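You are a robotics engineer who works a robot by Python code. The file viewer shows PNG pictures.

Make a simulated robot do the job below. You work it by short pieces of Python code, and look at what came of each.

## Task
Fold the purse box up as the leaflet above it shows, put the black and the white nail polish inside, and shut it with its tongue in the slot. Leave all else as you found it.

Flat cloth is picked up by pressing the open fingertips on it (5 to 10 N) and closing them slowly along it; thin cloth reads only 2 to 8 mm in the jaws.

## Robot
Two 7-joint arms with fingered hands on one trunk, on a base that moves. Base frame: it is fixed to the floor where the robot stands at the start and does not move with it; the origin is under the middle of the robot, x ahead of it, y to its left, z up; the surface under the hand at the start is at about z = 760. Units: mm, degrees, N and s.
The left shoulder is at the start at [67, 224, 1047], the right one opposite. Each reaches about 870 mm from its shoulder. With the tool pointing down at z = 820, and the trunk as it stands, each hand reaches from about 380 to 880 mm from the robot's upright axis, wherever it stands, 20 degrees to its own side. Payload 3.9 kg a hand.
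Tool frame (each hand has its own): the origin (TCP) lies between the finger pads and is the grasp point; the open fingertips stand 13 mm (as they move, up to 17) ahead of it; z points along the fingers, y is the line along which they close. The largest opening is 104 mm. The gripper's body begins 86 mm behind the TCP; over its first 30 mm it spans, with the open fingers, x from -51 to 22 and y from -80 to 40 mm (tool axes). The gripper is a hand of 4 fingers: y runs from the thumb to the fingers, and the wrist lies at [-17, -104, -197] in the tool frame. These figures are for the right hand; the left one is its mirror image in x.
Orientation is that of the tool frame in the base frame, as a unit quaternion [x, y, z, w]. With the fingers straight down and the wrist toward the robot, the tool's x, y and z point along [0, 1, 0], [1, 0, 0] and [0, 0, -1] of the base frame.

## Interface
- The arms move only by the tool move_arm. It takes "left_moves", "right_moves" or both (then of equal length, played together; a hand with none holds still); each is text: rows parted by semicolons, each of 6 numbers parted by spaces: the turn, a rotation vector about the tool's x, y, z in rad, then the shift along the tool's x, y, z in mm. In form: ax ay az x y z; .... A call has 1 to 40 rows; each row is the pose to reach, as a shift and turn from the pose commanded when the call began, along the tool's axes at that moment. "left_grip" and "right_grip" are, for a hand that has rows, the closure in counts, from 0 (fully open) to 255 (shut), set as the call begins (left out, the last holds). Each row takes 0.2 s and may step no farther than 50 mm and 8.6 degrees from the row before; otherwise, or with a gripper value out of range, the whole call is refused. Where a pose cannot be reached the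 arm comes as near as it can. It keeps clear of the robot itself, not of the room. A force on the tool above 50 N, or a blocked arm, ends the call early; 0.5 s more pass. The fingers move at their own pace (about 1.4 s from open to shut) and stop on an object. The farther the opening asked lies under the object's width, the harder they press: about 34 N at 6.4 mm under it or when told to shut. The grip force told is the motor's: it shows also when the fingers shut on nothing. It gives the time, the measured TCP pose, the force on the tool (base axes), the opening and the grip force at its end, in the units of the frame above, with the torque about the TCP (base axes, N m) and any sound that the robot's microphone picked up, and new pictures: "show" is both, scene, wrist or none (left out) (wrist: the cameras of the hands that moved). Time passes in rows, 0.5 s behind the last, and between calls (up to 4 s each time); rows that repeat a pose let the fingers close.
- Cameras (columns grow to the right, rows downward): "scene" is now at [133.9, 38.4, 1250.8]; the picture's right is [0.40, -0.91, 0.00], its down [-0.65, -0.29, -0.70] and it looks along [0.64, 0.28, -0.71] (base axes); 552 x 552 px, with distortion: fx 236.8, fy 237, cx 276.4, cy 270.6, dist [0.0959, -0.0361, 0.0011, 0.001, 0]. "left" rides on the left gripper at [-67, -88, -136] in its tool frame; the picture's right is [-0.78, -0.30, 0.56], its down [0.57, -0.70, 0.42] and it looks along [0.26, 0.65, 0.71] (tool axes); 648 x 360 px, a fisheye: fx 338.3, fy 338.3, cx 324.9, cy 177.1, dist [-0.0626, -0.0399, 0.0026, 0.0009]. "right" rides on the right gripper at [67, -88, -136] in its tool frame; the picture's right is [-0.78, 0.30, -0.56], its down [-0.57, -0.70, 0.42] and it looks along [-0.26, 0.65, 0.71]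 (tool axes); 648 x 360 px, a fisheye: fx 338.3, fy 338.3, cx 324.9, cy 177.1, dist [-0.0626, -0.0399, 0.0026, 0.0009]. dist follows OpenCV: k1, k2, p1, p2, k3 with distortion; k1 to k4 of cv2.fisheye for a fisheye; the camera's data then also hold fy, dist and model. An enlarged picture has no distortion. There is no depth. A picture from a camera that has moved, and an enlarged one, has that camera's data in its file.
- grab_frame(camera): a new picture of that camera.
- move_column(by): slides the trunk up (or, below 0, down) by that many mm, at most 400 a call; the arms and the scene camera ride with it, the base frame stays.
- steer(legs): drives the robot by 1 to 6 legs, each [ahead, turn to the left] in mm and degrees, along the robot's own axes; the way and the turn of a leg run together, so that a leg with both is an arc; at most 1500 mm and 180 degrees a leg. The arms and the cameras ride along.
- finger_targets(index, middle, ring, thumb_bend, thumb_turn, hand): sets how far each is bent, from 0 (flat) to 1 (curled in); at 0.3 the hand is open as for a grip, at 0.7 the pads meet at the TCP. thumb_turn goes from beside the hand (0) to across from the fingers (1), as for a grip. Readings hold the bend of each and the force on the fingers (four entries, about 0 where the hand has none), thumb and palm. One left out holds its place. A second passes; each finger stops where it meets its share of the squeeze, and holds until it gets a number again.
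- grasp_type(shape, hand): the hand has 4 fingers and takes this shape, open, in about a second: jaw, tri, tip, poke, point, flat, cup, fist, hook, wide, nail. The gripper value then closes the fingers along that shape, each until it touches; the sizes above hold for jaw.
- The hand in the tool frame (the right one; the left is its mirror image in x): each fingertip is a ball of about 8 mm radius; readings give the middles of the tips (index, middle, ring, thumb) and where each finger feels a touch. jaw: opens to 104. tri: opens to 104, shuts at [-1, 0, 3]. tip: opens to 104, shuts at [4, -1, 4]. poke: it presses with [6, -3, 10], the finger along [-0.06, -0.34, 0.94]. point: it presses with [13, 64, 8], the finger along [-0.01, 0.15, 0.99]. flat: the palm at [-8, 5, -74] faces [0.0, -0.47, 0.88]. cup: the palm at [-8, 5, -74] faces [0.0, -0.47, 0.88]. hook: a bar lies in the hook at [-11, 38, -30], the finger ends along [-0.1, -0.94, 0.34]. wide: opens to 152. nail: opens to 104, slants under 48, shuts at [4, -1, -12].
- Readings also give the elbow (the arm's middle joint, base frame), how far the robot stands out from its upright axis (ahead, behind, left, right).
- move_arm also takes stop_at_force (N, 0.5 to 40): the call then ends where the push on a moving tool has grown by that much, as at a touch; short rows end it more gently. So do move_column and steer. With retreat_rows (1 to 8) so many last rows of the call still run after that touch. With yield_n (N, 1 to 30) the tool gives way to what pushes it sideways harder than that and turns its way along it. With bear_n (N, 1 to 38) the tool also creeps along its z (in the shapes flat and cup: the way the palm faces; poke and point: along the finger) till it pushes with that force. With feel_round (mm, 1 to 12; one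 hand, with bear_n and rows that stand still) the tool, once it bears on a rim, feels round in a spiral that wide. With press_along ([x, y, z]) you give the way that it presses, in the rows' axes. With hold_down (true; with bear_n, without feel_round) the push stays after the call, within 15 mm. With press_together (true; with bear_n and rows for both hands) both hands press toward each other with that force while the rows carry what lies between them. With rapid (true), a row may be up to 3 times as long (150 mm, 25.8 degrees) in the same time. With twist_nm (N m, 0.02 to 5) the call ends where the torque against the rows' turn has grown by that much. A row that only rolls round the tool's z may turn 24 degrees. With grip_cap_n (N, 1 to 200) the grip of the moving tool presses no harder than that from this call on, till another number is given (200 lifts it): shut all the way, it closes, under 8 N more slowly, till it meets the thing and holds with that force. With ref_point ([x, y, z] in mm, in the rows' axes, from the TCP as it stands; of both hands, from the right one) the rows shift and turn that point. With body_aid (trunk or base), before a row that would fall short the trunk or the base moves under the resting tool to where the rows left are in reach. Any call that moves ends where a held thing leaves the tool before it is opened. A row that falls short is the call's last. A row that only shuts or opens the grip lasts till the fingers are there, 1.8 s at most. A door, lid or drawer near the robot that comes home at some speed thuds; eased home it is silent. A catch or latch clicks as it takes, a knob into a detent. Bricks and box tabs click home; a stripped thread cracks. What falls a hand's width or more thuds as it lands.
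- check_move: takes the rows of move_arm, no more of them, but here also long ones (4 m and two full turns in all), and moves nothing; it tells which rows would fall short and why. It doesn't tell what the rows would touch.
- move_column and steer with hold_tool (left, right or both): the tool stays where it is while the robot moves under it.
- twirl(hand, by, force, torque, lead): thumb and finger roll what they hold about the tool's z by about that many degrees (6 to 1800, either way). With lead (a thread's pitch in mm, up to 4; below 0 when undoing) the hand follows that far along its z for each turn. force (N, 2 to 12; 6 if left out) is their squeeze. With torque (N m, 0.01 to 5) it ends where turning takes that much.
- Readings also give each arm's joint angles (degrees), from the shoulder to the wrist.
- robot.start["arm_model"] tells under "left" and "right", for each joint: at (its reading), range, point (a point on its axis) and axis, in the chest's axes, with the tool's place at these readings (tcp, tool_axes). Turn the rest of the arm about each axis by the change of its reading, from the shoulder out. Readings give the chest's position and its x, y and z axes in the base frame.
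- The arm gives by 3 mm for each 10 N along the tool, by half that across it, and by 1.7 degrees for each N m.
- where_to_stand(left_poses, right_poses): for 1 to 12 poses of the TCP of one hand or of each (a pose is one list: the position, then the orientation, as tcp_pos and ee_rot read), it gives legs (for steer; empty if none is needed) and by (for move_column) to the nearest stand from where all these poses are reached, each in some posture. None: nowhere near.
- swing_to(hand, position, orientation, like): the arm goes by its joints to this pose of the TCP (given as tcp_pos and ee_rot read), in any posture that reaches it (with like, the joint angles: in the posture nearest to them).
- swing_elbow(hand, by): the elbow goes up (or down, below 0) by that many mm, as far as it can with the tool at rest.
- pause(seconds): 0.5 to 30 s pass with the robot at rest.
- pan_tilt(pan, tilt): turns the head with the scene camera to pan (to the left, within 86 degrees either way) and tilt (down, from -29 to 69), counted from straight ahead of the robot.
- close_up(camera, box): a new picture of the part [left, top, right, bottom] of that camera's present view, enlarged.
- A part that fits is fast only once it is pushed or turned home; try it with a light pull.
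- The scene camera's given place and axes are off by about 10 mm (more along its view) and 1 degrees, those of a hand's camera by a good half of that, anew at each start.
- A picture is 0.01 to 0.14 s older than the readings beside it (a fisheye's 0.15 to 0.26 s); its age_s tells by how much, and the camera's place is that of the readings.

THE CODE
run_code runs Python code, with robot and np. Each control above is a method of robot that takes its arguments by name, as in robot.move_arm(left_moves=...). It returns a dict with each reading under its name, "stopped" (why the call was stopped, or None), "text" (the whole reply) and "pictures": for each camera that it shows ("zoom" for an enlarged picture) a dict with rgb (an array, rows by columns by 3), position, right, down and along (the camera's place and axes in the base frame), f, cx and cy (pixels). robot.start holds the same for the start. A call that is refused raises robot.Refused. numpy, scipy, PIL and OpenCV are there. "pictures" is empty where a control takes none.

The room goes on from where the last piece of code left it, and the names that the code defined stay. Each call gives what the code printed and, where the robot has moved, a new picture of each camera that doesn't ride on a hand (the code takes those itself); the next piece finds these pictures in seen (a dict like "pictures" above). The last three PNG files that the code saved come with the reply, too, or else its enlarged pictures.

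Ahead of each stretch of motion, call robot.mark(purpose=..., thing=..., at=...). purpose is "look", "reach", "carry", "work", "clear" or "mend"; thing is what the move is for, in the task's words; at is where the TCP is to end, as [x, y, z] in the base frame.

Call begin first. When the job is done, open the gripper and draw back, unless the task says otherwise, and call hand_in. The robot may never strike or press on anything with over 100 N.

Request:
begin()

```text
The code runs in /workdir/runs/start0.
time_s: 0.0
left_tcp_pos: [438.3, 417.7, 959.2]
left_ee_rot: [0.708, 0.706, 0.0, 0.0]
left_wrist_force: [-0.5, 0.2, 0.2]
left_ft_torque: [0.0, 0.01, -0.02]
left_grip_width: 103.7
left_gripper_force: 0.2
left_shape: jaw
left_bend: [0.3, 0.3, 0.3, 0.3, 0.98]
left_finger forces: [0.0, 0.0, 0.0, 0.0, 0.1, 0.0]
left_fingertips: [[-12.1, 57.9, 3.0], [10.8, 59.7, 3.8], [34.6, 59.8, -0.3], [-0.3, -59.6, 0.1]]
left_joint angles: [-7.8, 63.7, 36.4, 133.8, 70.5, -94.3, 24.0]
left_elbow: [66.6, 492.0, 933.9]
right_tcp_pos: [503.8, -2.7, 911.5]
right_ee_rot: [0.708, 0.707, 0.0, 0.0]
right_wrist_force: [0.5, -0.4, 0.6]
right_ft_torque: [-0.03, 0.02, 0.02]
right_grip_width: 103.8
right_gripper_force: 0.0
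right_shape: jaw
right_bend: [0.3, 0.3, 0.3, 0.3, 0.98]
right_finger forces: [0.0, 0.1, 0.1, 0.1, 0.0, 0.1]
right_fingertips: [[11.9, 58.8, 3.5], [-11.1, 60.0, 4.1], [-35.0, 58.7, -0.4], [-0.3, -59.9, 1.2]]
right_joint angles: [79.9, 50.2, -57.9, 110.9, -120.4, 91.3, -106.7]
right_elbow: [345.8, -357.1, 1076.2]
trunk travel left (down, up): [-500.0, 440.0]
robot x, y, heading: [1.2, 5.5, 0.1]
stands out: [583.0, 235.0, 565.0, 423.0]
chest position: [0.2, 1.7, 1045.9]
chest axes: [[1.0, 0.0, -0.0001], [0.0, 1.0, -0.0001], [0.0001, 0.0001, 1.0]]
head pan, tilt: [23.8, 45.6]
at 0 s; pictures: scene
```

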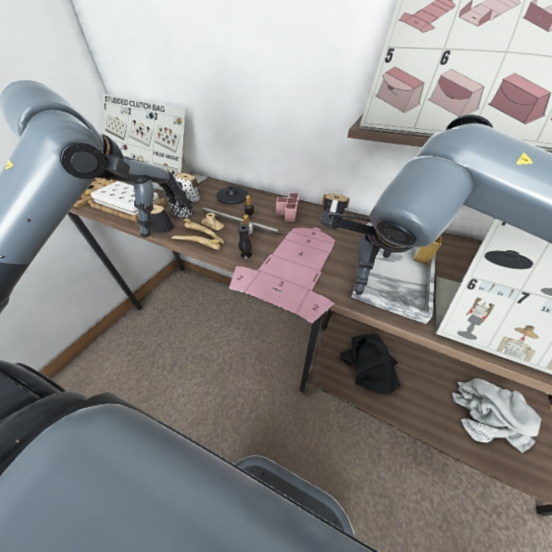

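```python
from PIL import Image
import json
def save(p,name):
    Image.fromarray(p['rgb']).save(name)
print(robot.start.keys())
print(robot.start['arm_model'])
r=robot.close_up(camera='scene',box=[350,0,552,150]); save(r['pictures']['zoom'],'leaf.png'); print({k:v for k,v in r['pictures']['zoom'].items() if k!='rgb'}, r['pictures']['zoom']['rgb'].shape)
r=robot.close_up(camera='scene',box=[205,180,365,340]); save(r['pictures']['zoom'],'box.png')
r=robot.grab_frame(camera='right'); save(r['pictures']['right'],'r.png')
```

```text
dict_keys(['stopped', 'text', 'time_s', 'left_tcp_pos', 'left_ee_rot', 'left_wrist_force', 'left_ft_torque', 'left_grip_width', 'left_gripper_force', 'left_shape', 'left_bend', 'left_finger forces', 'left_fingertips', 'left_joint angles', 'left_elbow', 'right_tcp_pos', 'right_ee_rot', 'right_wrist_force', 'right_ft_torque', 'right_grip_width', 'right_gripper_force', 'right_shape', 'right_bend', 'right_finger forces', 'right_fingertips', 'right_joint angles', 'right_elbow', 'trunk travel left (down, up)', 'robot x, y, heading', 'stands out', 'chest position', 'chest axes', 'head pan, tilt', 'pictures', 'arm_model'])
{'left': {'at': [-7.77, 63.72, 36.38, 133.75, 70.46, -94.3, 23.97], 'range': [[-66.0, 170.0], [-23.0, 147.0], [-147.0, 147.0], [2.0, 144.0], [-164.0, 164.0], [-115.0, 115.0], [-172.0, 172.0]], 'point': [[69.9, 153.4, 0.1], [67.1, 222.9, 0.3], [59.0, 300.5, -37.6], [65.7, 490.4, -113.3], [155.8, 471.6, -47.6], [333.9, 434.0, 108.4], [367.0, 434.0, 64.5]], 'axis': [[0.0, -0.9553, -0.2956], [0.9908, 0.04, -0.129], [0.0929, -0.8948, 0.4366], [0.5088, -0.3343, -0.7933], [-0.6825, 0.4051, -0.6084], [-0.3243, -0.9138, -0.2446], [-0.6019, -0.0001, 0.7985]], 'slides': [False, False, False, False, False, False, False], 'tcp': [438.4, 417.2, -88.1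], 'tool_axes': [[-0.0001, 1.0, 0.0], [1.0, 0.0001, 0.0001], [0.0001, 0.0, -1.0]]}, 'right': {'at': [79.88, 50.17, -57.91, 110.94, -120.43, 91.29, -106.73], 'range': [[-66.0, 170.0], [-23.0, 147.0], [-147.0, 147.0], [2.0, 144.0], [-164.0, 164.0], [-115.0, 115.0], [-172.0, 172.0]], 'point': [[69.9, -153.7, 0.1], [90.1, -218.2, 16.2], [161.7, -267.1, 18.0], [345.2, -357.0, 28.4], [397.5, -259.7, 52.1], [400.5, -20.0, 60.9], [433.6, -20.0, 17.0]], 'axis': [[0.0, -0.9554, 0.2954], [-0.1755, -0.2908, -0.9405], [0.8258, -0.5636, 0.0202], [-0.1361, -0.1644, 0.977], [0.2161, 0.9575, 0.1912], [-0.7647, 0.2877, -0.5766], [0.602, 0.0001, -0.7985]], 'slides': [False, False, False, False, False, False, False], 'tcp': [505.0, -3.2, -135.6], 'tool_axes': [[-0.0002, 1.0, 0.0], [1.0, 0.0002, 0.0003], [0.0003, 0.0, -1.0]]}}
{'position': array([ 133.9,   38.4, 1250.8]), 'right': array([ 4.037e-01, -9.149e-01,  1.000e-04]), 'down': array([-0.6533, -0.2883, -0.7001]), 'along': array([ 0.6405,  0.2826, -0.7141]), 'f': 634.0, 'cx': -185.0, 'cy': 791.1, 'age_s': 0.037} (552, 552, 3)
at 0 s; pictures: leaf.png, box.png, r.png
```

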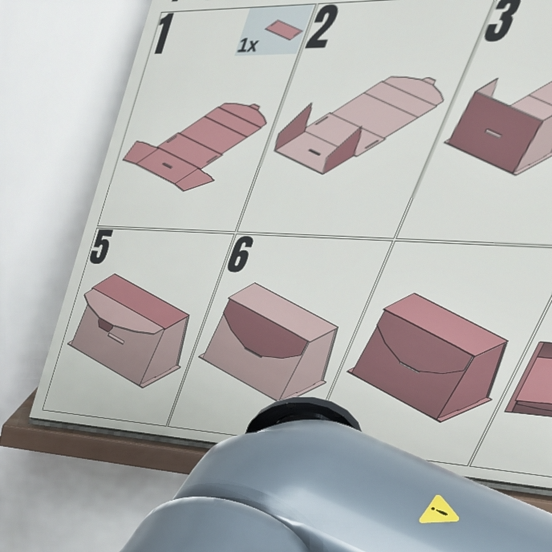

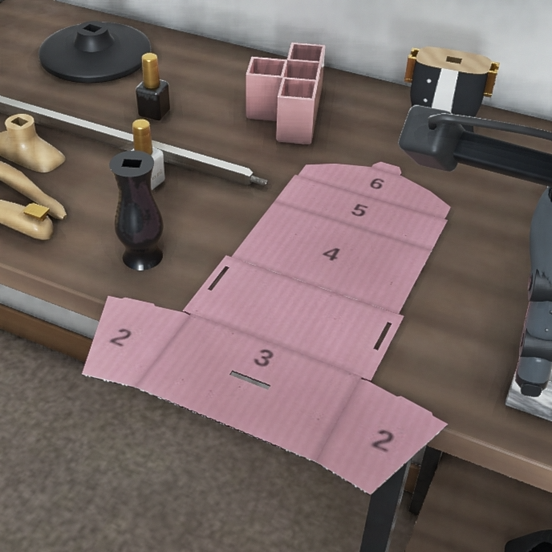

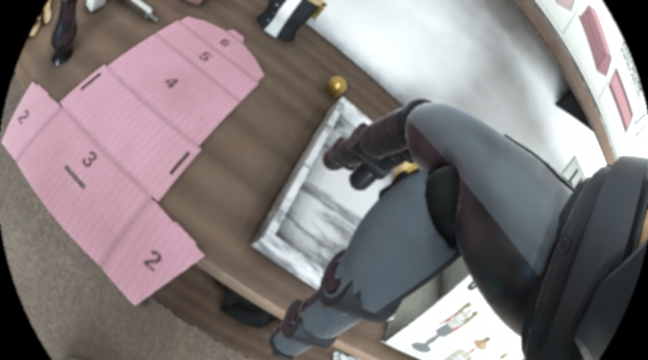

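```python
S0=robot.start['pictures']['scene']
R0=r['pictures']['right']
Z={}
Z['box0']=robot.close_up(camera='scene',box=[205,180,365,340])['pictures']['zoom']
L0=robot.grab_frame(camera='left')['pictures']['left']; save(L0,'l.png')
robot.mark(purpose='look',thing='leaflet',at=[503.8,-2.7,911.5])
r=robot.pan_tilt(pan=-10,tilt=10)
print(r['text'])
```

```text
time_s: 1.4
left_tcp_pos: [438.3, 417.7, 959.2]
left_ee_rot: [0.708, 0.706, 0.0, 0.0]
left_wrist_force: [-0.4, -0.5, -0.3]
left_ft_torque: [0.0, 0.02, 0.0]
left_grip_width: 103.7
left_gripper_force: 0.0
left_shape: jaw
left_bend: [0.3, 0.3, 0.3, 0.3, 0.98]
left_finger forces: [0.1, 0.0, 0.0, 0.0, 0.1, 0.1]
left_fingertips: [[-12.1, 57.9, 3.0], [10.8, 59.7, 3.8], [34.6, 59.8, -0.3], [-0.3, -59.6, 0.1]]
left_joint angles: [-7.8, 63.7, 36.4, 133.7, 70.5, -94.3, 24.0]
left_elbow: [66.6, 492.0, 933.9]
right_tcp_pos: [503.8, -2.7, 911.6]
right_ee_rot: [0.708, 0.707, 0.0, 0.0]
right_wrist_force: [-0.6, 0.6, -0.3]
right_ft_torque: [-0.03, 0.0, 0.01]
right_grip_width: 103.8
right_gripper_force: 0.0
right_shape: jaw
right_bend: [0.3, 0.3, 0.3, 0.3, 0.98]
right_finger forces: [0.0, 0.1, 0.0, 0.0, 0.0, 0.0]
right_fingertips: [[11.9, 58.8, 3.5], [-11.1, 60.0, 4.1], [-35.0, 58.7, -0.4], [-0.3, -59.9, 1.2]]
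right_joint angles: [79.9, 50.2, -57.9, 110.9, -120.4, 91.3, -106.7]
right_elbow: [345.8, -357.1, 1076.2]
trunk travel left (down, up): [-500.0, 440.0]
robot x, y, heading: [1.2, 5.5, 0.1]
stands out: [583.0, 235.0, 565.0, 423.0]
chest position: [0.2, 1.7, 1045.9]
chest axes: [[1.0, 0.0, -0.0001], [0.0, 1.0, -0.0001], [0.0001, 0.0001, 1.0]]
head pan, tilt: [-10.1, 10.1]
at 1 s; pictures: scene, l.png
```

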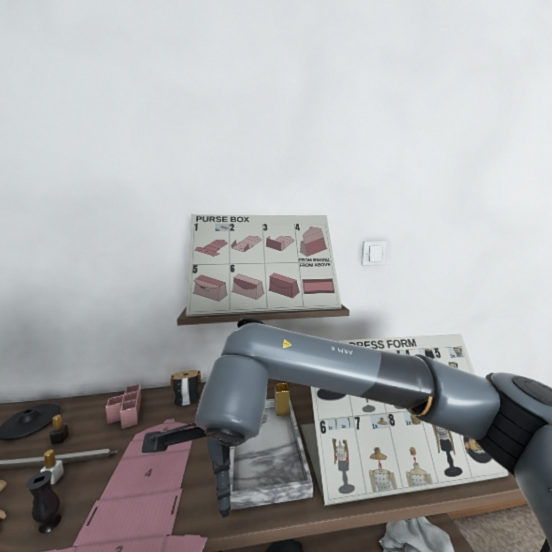

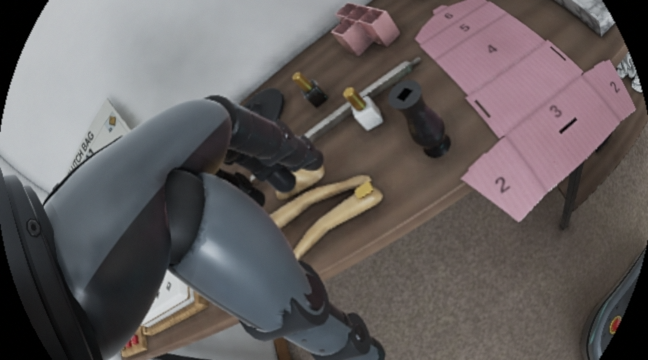

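```python
S1=seen['scene']
r=robot.close_up(camera='scene',box=[185,205,345,325]); save(r['pictures']['zoom'],'leaf.png')
r=robot.close_up(camera='scene',box=[188,208,272,292]); a=r['pictures']['zoom']['rgb']
Image.fromarray(a).resize((1104,1104),Image.LANCZOS).save('leaf1.png')
r=robot.close_up(camera='scene',box=[258,218,342,302]); a=r['pictures']['zoom']['rgb']
Image.fromarray(a).resize((1104,1104),Image.LANCZOS).save('leaf2.png')
```

```text
at 1 s; pictures: leaf.png, leaf1.png, leaf2.png
```

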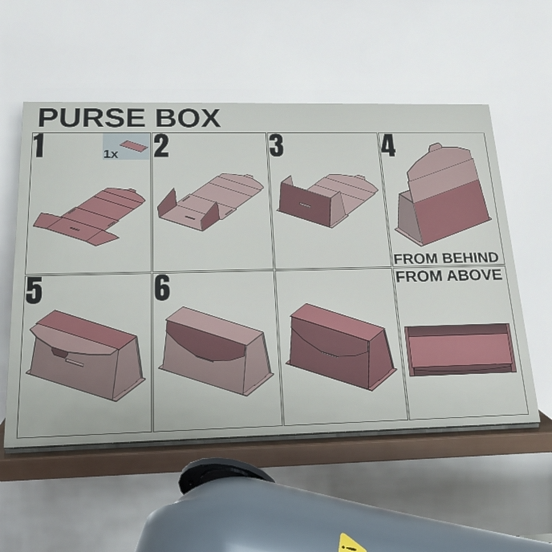

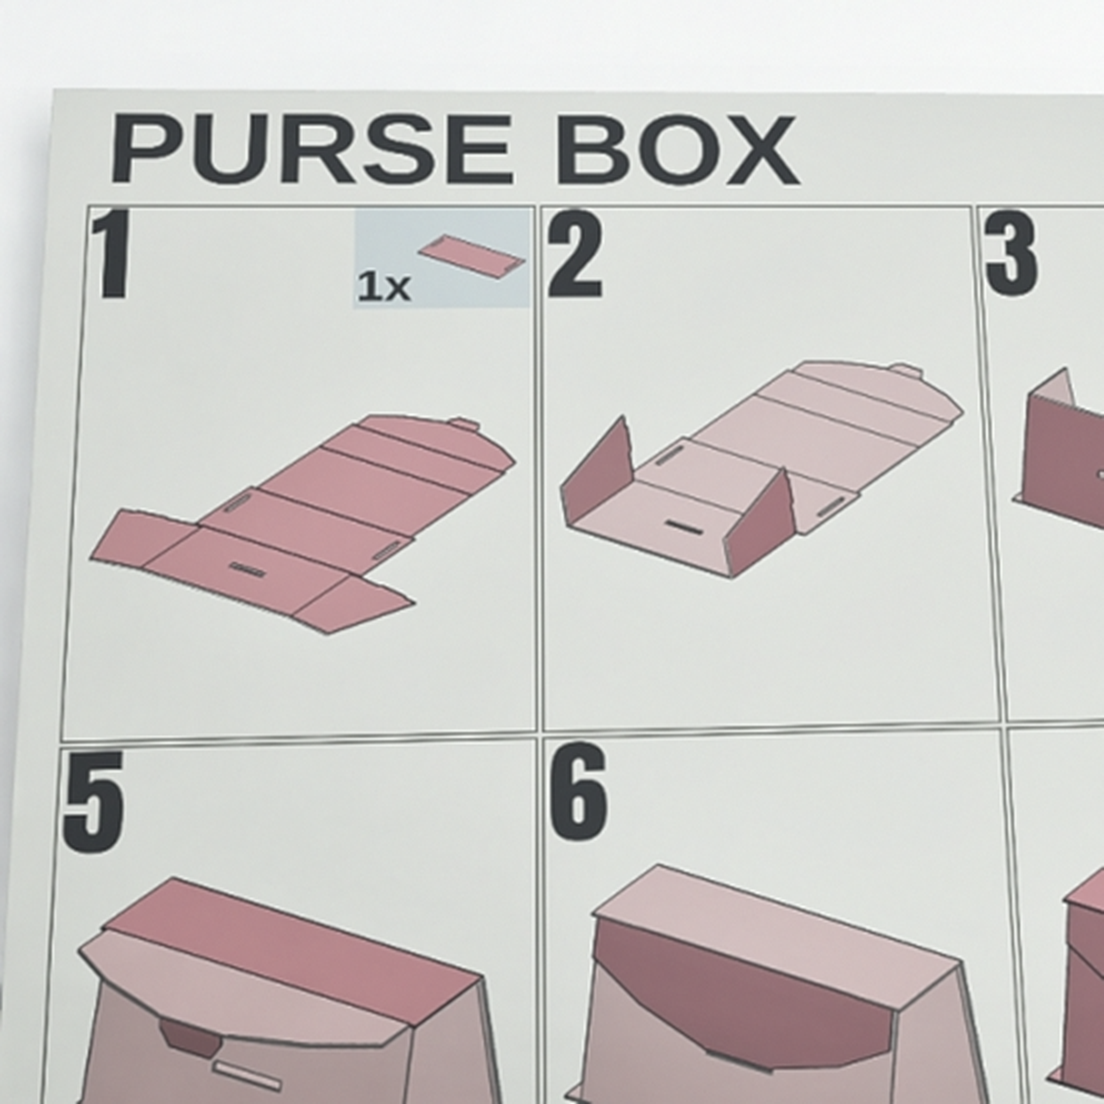

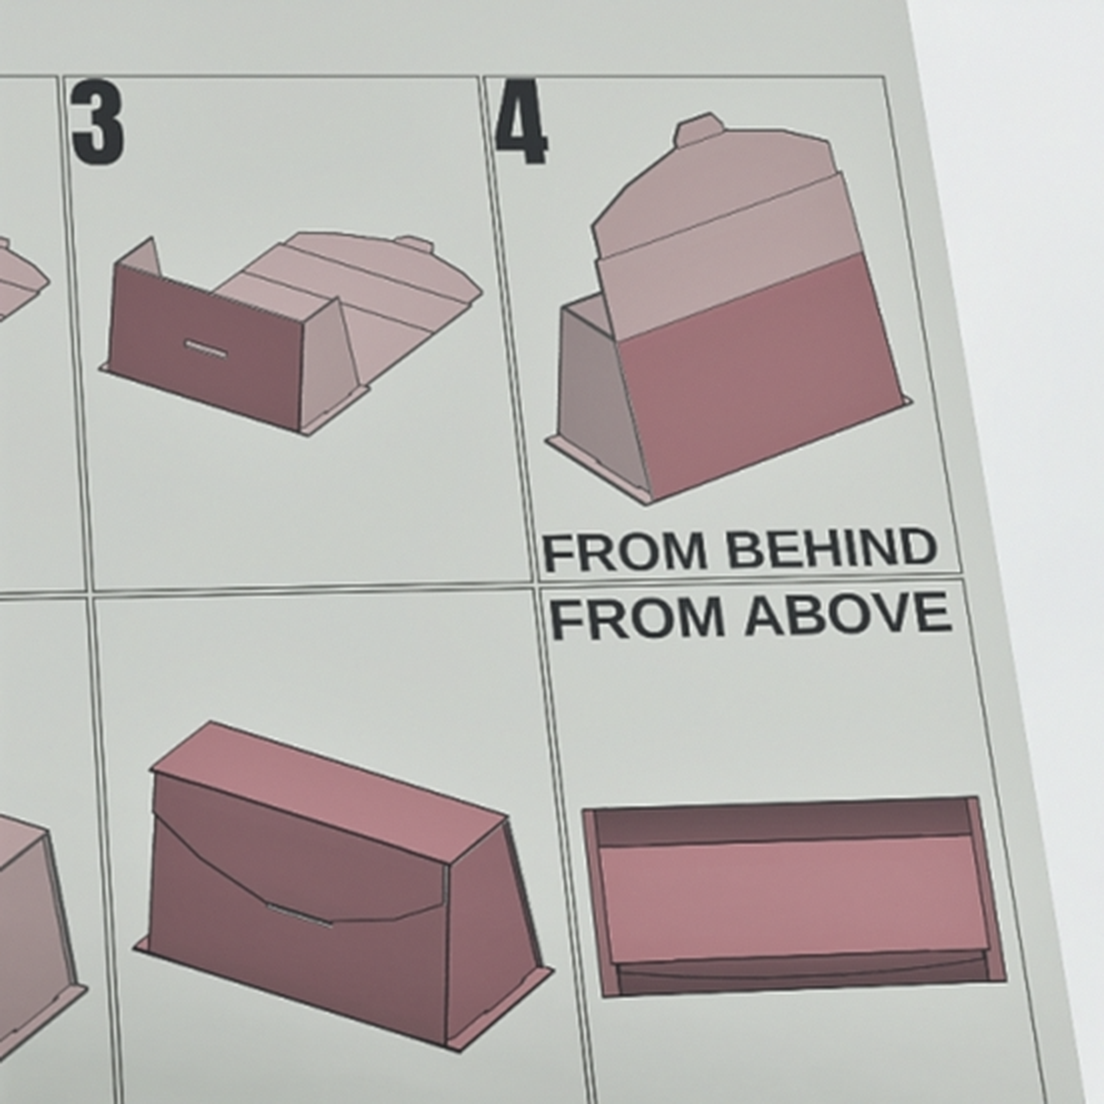

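```python
def zoom(box,name,cam='scene',size=1104):
    r=robot.close_up(camera=cam,box=box); p=r['pictures']['zoom']; a=p['rgb']
    h,w=a.shape[:2]
    Image.fromarray(a).resize((size,int(size*h/w)),Image.LANCZOS).save(name)
    return p
zoom([188,264,232,308],'leaf1.png')
zoom([228,264,272,308],'leaf2.png')
zoom([226,222,268,264],'leaf3.png')
```

```text
at 1 s; pictures: leaf1.png, leaf2.png, leaf3.png
```

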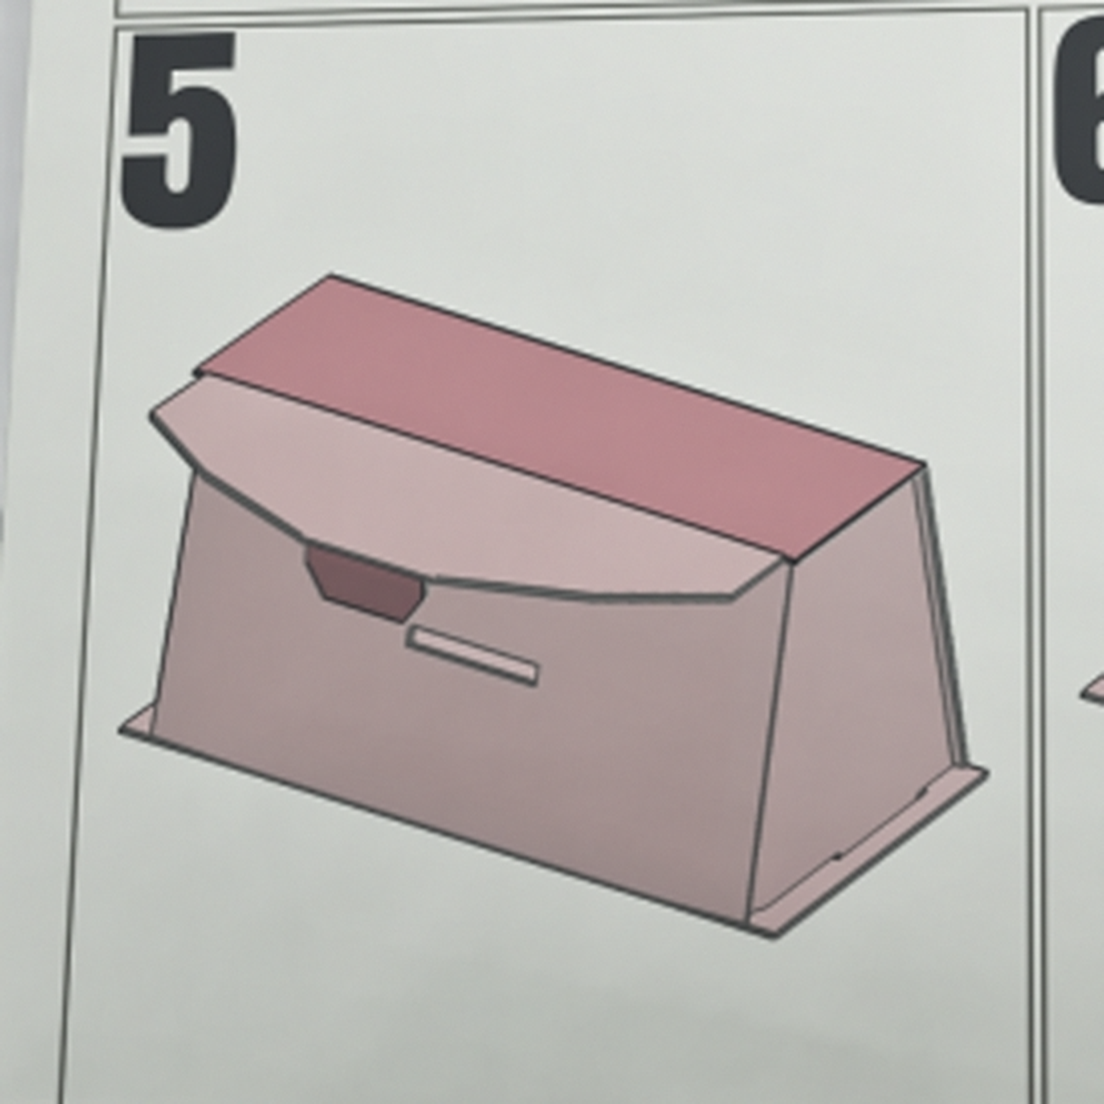

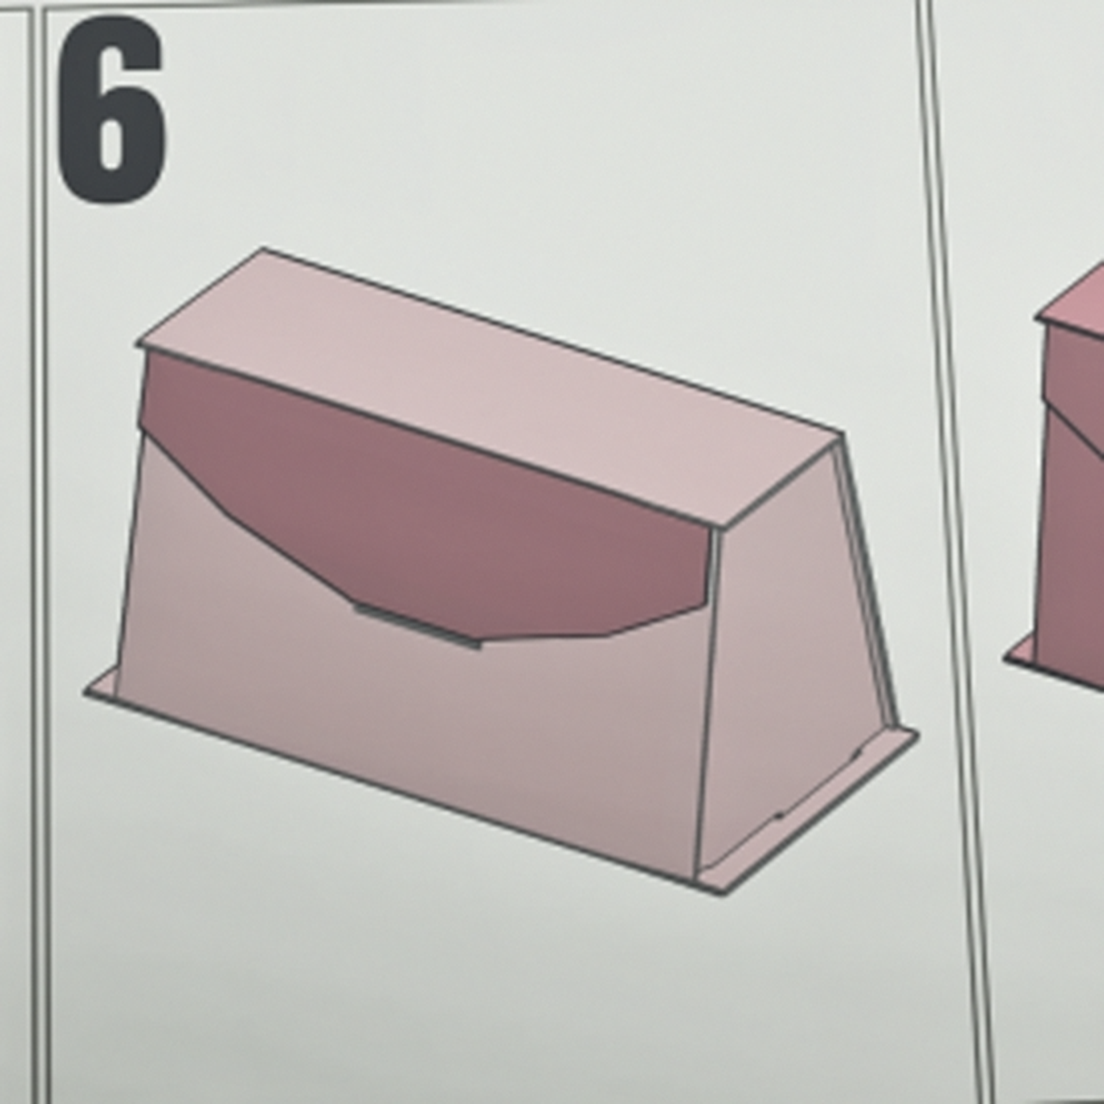

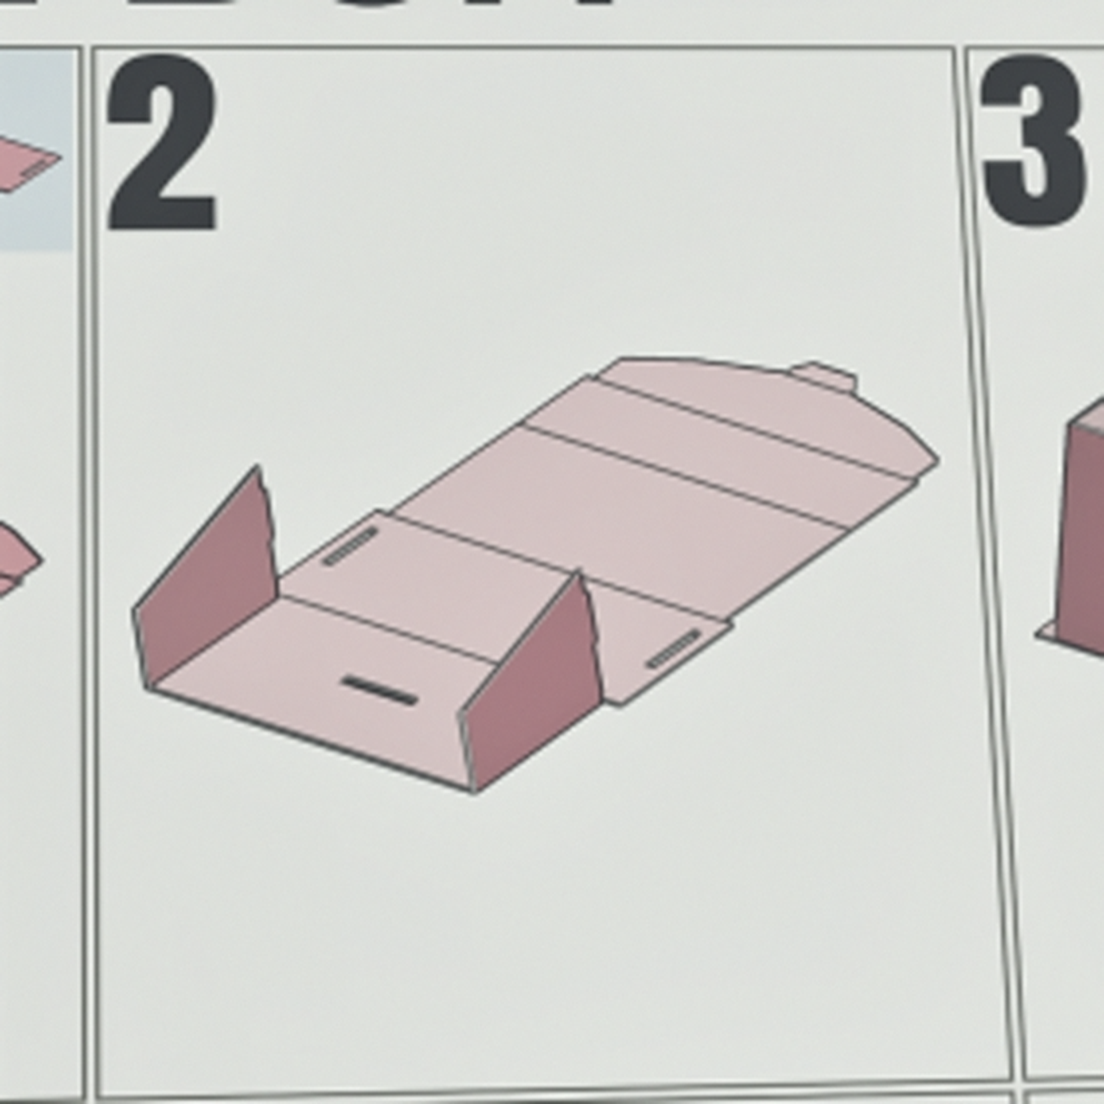

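```python
Z['box1']=zoom([0,400,152,552],'z0.png')
robot.mark(purpose='look',thing='purse box',at=[503.8,-2.7,911.5])
r=robot.pan_tilt(pan=20,tilt=48)
S2=r['pictures']['scene']
print({k:v for k,v in S2.items() if k!='rgb'})
Z['box2']=zoom([195,170,355,330],'z1.png')
```

```text
{'position': array([ 133.8,   31.7, 1246.9]), 'right': array([ 3.404e-01, -9.403e-01,  1.000e-04]), 'down': array([-0.6992, -0.2532, -0.6686]), 'along': array([ 0.6286,  0.2275, -0.7437]), 'f': 236.8, 'cx': 276.4, 'cy': 270.6, 'fy': 237.0, 'dist': array([ 0.0959, -0.0361,  0.0011,  0.001 ,  0.    ]), 'model': 'radial', 'age_s': 0.033}
at 3 s; pictures: scene, z0.png, z1.png
```

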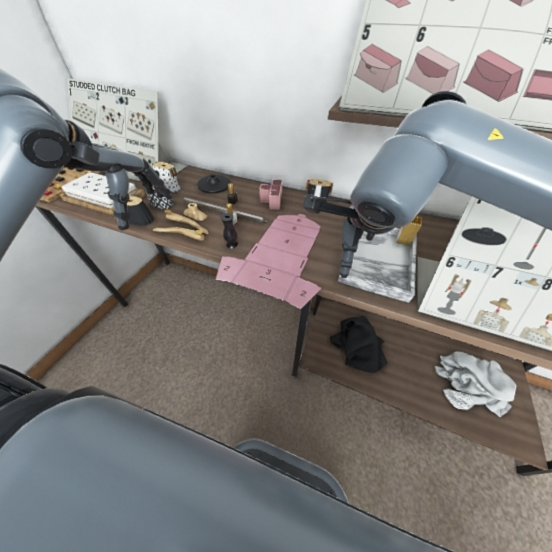

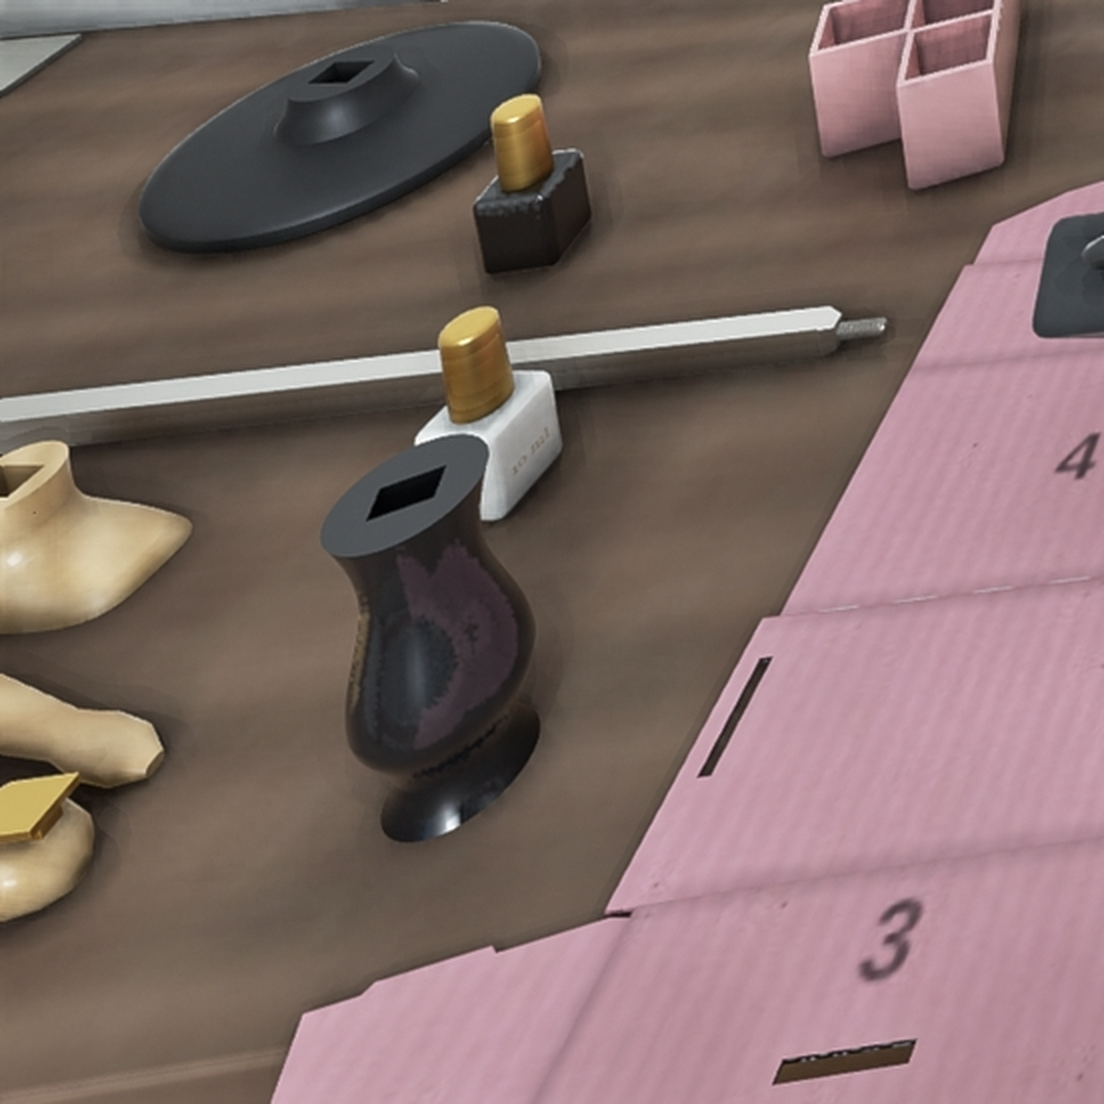

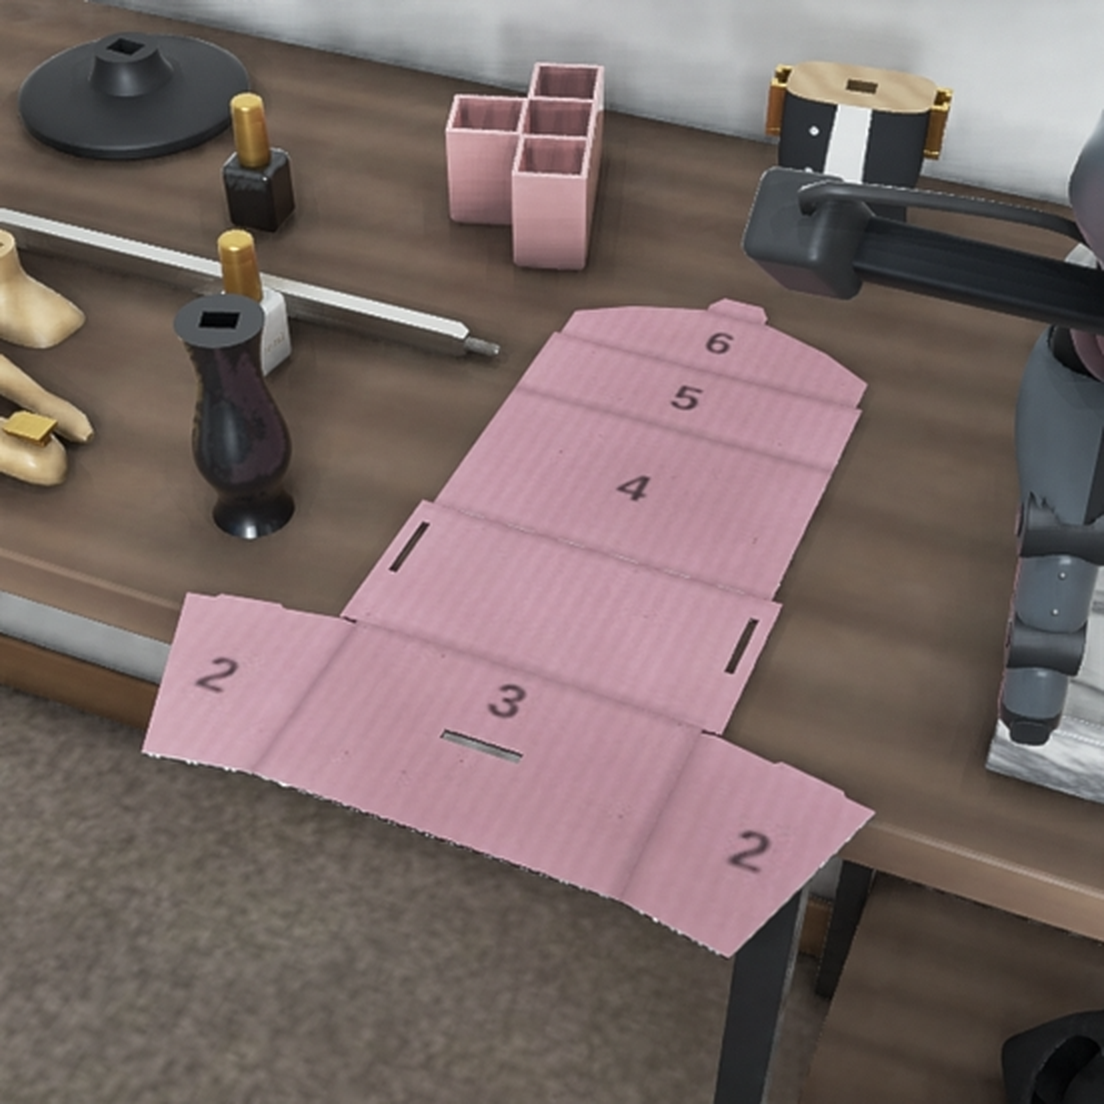

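```python
import cv2
from scipy.spatial.transform import Rotation as Rot
np.set_printoptions(precision=1,suppress=True,linewidth=160)
def ray(p,u,v):
    if 'dist' in p and p.get('dist') is not None:
        K=np.array([[p['f'],0,p['cx']],[0,p.get('fy',p['f']),p['cy']],[0,0,1.]])
        pt=np.array([[[u,v]]],float)
        if len(p['dist'])==4: q=cv2.fisheye.undistortPoints(pt,K,np.array(p['dist'],float))
        else: q=cv2.undistortPoints(pt,K,np.array(p['dist'],float))
        x,y=q[0,0]
    else:
        x=(u-p['cx'])/p['f']; y=(v-p['cy'])/p['f']
    d=x*np.array(p['right'])+y*np.array(p['down'])+np.array(p['along'])
    return np.array(p['position'],float),d/np.linalg.norm(d)
def onz(p,u,v,z):
    o,d=ray(p,u,v); return o+d*(z-o[2])/d[2]
def proj(p,X):
    X=np.atleast_2d(np.array(X,float))-np.array(p['position'])
    c=np.stack([X@np.array(p['right']),X@np.array(p['down']),X@np.array(p['along'])],1)
    if 'dist' in p and p.get('dist') is not None:
        K=np.array([[p['f'],0,p['cx']],[0,p.get('fy',p['f']),p['cy']],[0,0,1.]])
        if len(p['dist'])==4: q,_=cv2.fisheye.projectPoints(c[:,None,:],np.zeros(3),np.zeros(3),K,np.array(p['dist'],float))
        else: q,_=cv2.projectPoints(c,np.zeros(3),np.zeros(3),K,np.array(p['dist'],float))
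        return q[:,0,:]
    return np.stack([c[:,0]/c[:,2]*p['f']+p['cx'],c[:,1]/c[:,2]*p['f']+p['cy']],1)
def tri(rs):
    A=np.zeros((3,3));b=np.zeros(3)
    for o,d in rs:
        M=np.eye(3)-np.outer(d,d);A+=M;b+=M@o
    X=np.linalg.solve(A,b)
    return X,[round(float(np.linalg.norm(np.cross(X-o,d))),1) for o,d in rs]
Z['R0']=zoom([0,0,310,310],'z0.png','right')
Z['L0']=zoom([388,0,648,260],'z1.png','left')
for k in ['R0','L0']: print({a:v for a,v in Z[k].items() if a!='rgb'},Z[k]['rgb'].shape)
```

```text
{'position': array([ 416. ,   66.6, 1047.8]), 'right': array([ 0.3, -0.8,  0.6]), 'down': array([-0.7, -0.6, -0.4]), 'along': array([ 0.6, -0.3, -0.7]), 'f': 151.1, 'cx': 323.8, 'cy': 323.8, 'age_s': 0.24} (648, 648, 3)
{'position': array([ 351.4,  351.4, 1097.1]), 'right': array([-0.3, -0.8, -0.6]), 'down': array([-0.7,  0.6, -0.4]), 'along': array([ 0.6,  0.3, -0.7]), 'f': 151.1, 'cx': 323.8, 'cy': 323.8, 'age_s': 0.186} (648, 648, 3)
at 3 s; pictures: z0.png, z1.png
```

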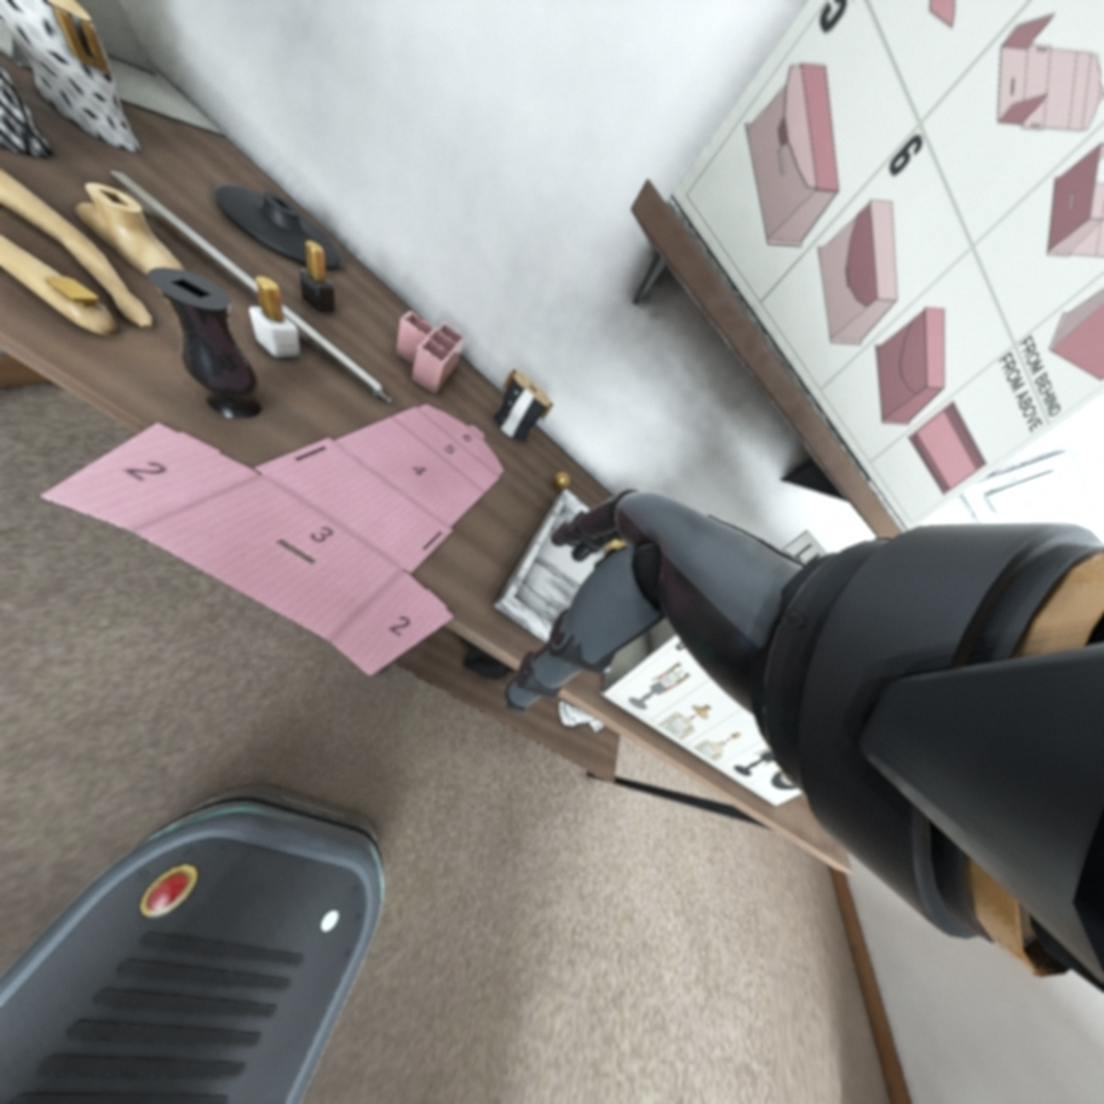

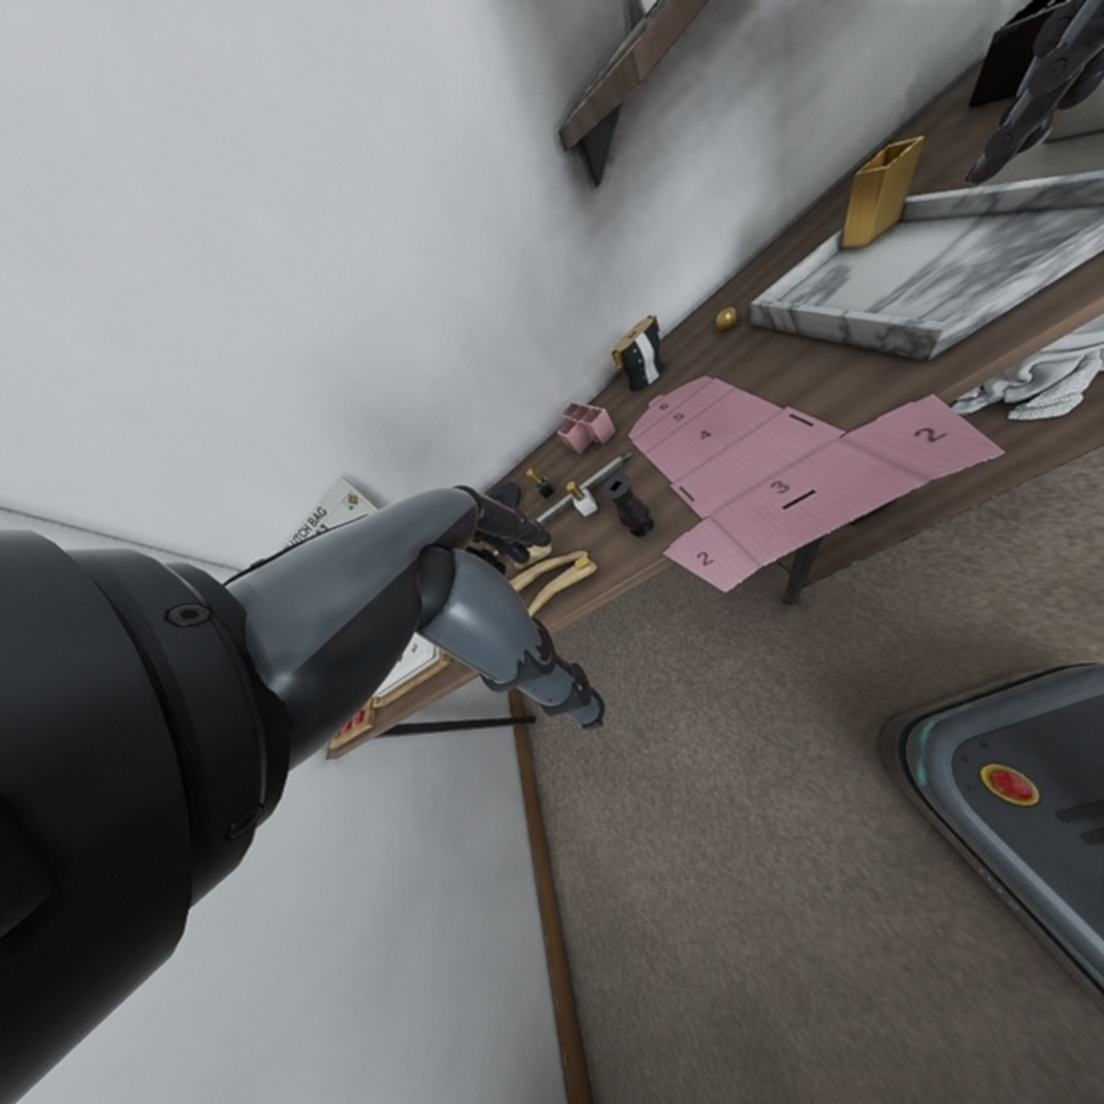

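```python
def up(p,u,v,size=1104):
    s=p['rgb'].shape[1]/size
    return (u+.5)*s-.5,(v+.5)*s-.5
def rayu(p,u,v,size=1104): return ray(p,*up(p,u,v,size))
def onzu(p,u,v,z,size=1104): return onz(p,*up(p,u,v,size),z)
pts={'Lside_front':[(142,751),(42,496),(724,591)],
'Lside_back':[(187,592),(158,423),(663,553)],
'Rside_front':[(728,957),(371,676),(1004,453)],
'Rside_back':[(875,812),(454,616),(935,395)],
'flapR':[(868,385),(503,468),(712,377)],
'flapL':[(576,310),(421,405),(629,435)],
'floorBL':[(422,499),(331,438),(672,484)],
'floorBR':[(782,603),(453,528),(791,406)],
}
for k,(a,b,c) in pts.items():
    rs=[rayu(Z['box2'],*a),rayu(Z['R0'],*b),rayu(Z['L0'],*c)]
    print(k,tri(rs),tri(rs[1:]), onzu(Z['box2'],*a,762),onzu(Z['R0'],*b,762),onzu(Z['L0'],*c,762))
def ortho(p,z,x0,x1,y0,y1,res=0.4,name=None,grid=20):
    xs=np.arange(x1,x0,-res); ys=np.arange(y1,y0,-res)
    X,Y=np.meshgrid(xs,ys,indexing='ij')
    P=np.stack([X.ravel(),Y.ravel(),np.full(X.size,z)],1)
    c=(P-p['position'])@np.array([p['right'],p['down'],p['along']]).T
    x=c[:,0]/c[:,2];y=c[:,1]/c[:,2]
    d=p.get('dist')
    if d is not None:
        r2=x*x+y*y
        if len(d)==4:
            r=np.sqrt(r2);th=np.arctan(r);t2=th*th
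            s=th*(1+d[0]*t2+d[1]*t2**2+d[2]*t2**3+d[3]*t2**4)/np.maximum(r,1e-9);x=x*s;y=y*s
        else:
            s=1+d[0]*r2+d[1]*r2**2+d[4]*r2**3
            x,y=x*s+2*d[2]*x*y+d[3]*(r2+2*x*x),y*s+d[2]*(r2+2*y*y)+2*d[3]*x*y
    u=(x*p['f']+p['cx']).reshape(X.shape).astype(np.float32);v=(y*p.get('fy',p['f'])+p['cy']).reshape(X.shape).astype(np.float32)
    im=cv2.remap(np.ascontiguousarray(p['rgb']),u,v,cv2.INTER_CUBIC)
    if grid:
        ov=im.copy()
        for gx in range(int(np.ceil(x0/grid)*grid),int(x1),grid):
            i=int(round((x1-gx)/res)); cv2.line(ov,(0,i),(im.shape[1],i),(0,255,255),1); cv2.putText(im,str(gx),(2,i-2),0,0.4,(255,255,0),1);cv2.putText(ov,str(gx),(2,i-2),0,0.4,(255,255,0),1)
        for gy in range(int(np.ceil(y0/grid)*grid),int(y1),grid):
            j=int(round((y1-gy)/res)); cv2.line(ov,(j,0),(j,im.shape[0]),(0,255,255),1); cv2.putText(im,str(gy),(j+2,12),0,0.4,(255,255,0),1);cv2.putText(ov,str(gy),(j+2,12),0,0.4,(255,255,0),1)
        im=cv2.addWeighted(im,0.75,ov,0.25,0)
    if name: Image.fromarray(im).save(name)
    return im
_=ortho(Z['box2'],762,380,820,0,440,name='o0.png')
```

```text
Lside_front (array([450.9, 305.1, 768.2]), [10.6, 9.4, 1.8]) (array([452.1, 302.1, 757.4]), [0.8, 0.8]) [460.5 321.  762. ] [450.8 298.1 762. ] [451.6 302.9 762. ]
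Lside_back (array([531.3, 329.9, 767.6]), [11.2, 9.5, 2.1]) (array([534. , 327.3, 757.1]), [1.3, 1.3]) [543.2 346.7 762. ] [530.6 322.2 762. ] [532.9 327.8 762. ]
Rside_front (array([435.8,  75.5, 778.9]), [7.2, 7.9, 1.9]) (array([437.4,  67.6, 767.8]), [0.3, 0.3]) [447.6  84.5 762. ] [438.2  67.7 762. ] [438.5  62.6 762. ]
Rside_back (array([508.8,  44.7, 782.2]), [5.5, 6.6, 2.3]) (array([512.8,  36.8, 771. ]), [0.1, 0.1]) [527.   50.8 762. ] [516.   35.8 762. ] [517.2  28.1 762. ]
flapR (array([740.4, 100.9, 782.1]), [8.2, 6.9, 3.2]) (array([748.3,  95.5, 771.6]), [0.0, 0.0]) [777.2 110.5 762. ] [759.9  96.6 762. ] [760.  88. 762.]
flapL (array([758.7, 245.6, 773.6]), [10.1, 13.0, 3.6]) (array([764.3, 242.9, 764.3]), [7.5, 7.5]) [787. 261. 762.] [755.3 240.2 762. ] [779.4 240.6 762. ]
floorBL (array([613.6, 259.3, 772.1]), [11.6, 10.6, 1.4]) (array([619.3, 255. , 761.3]), [2.4, 2.4]) [630.4 277.4 762. ] [615.9 253.4 762. ] [621.9 255.  762. ]
floorBR (array([598. , 101. , 781.4]), [7.4, 8.0, 1.4]) (array([604.4,  94.3, 770.2]), [1.1, 1.1]) [621.5 111.3 762. ] [608.7  95.  762. ] [612.2  87.4 762. ]
at 3 s; pictures: o0.png
```

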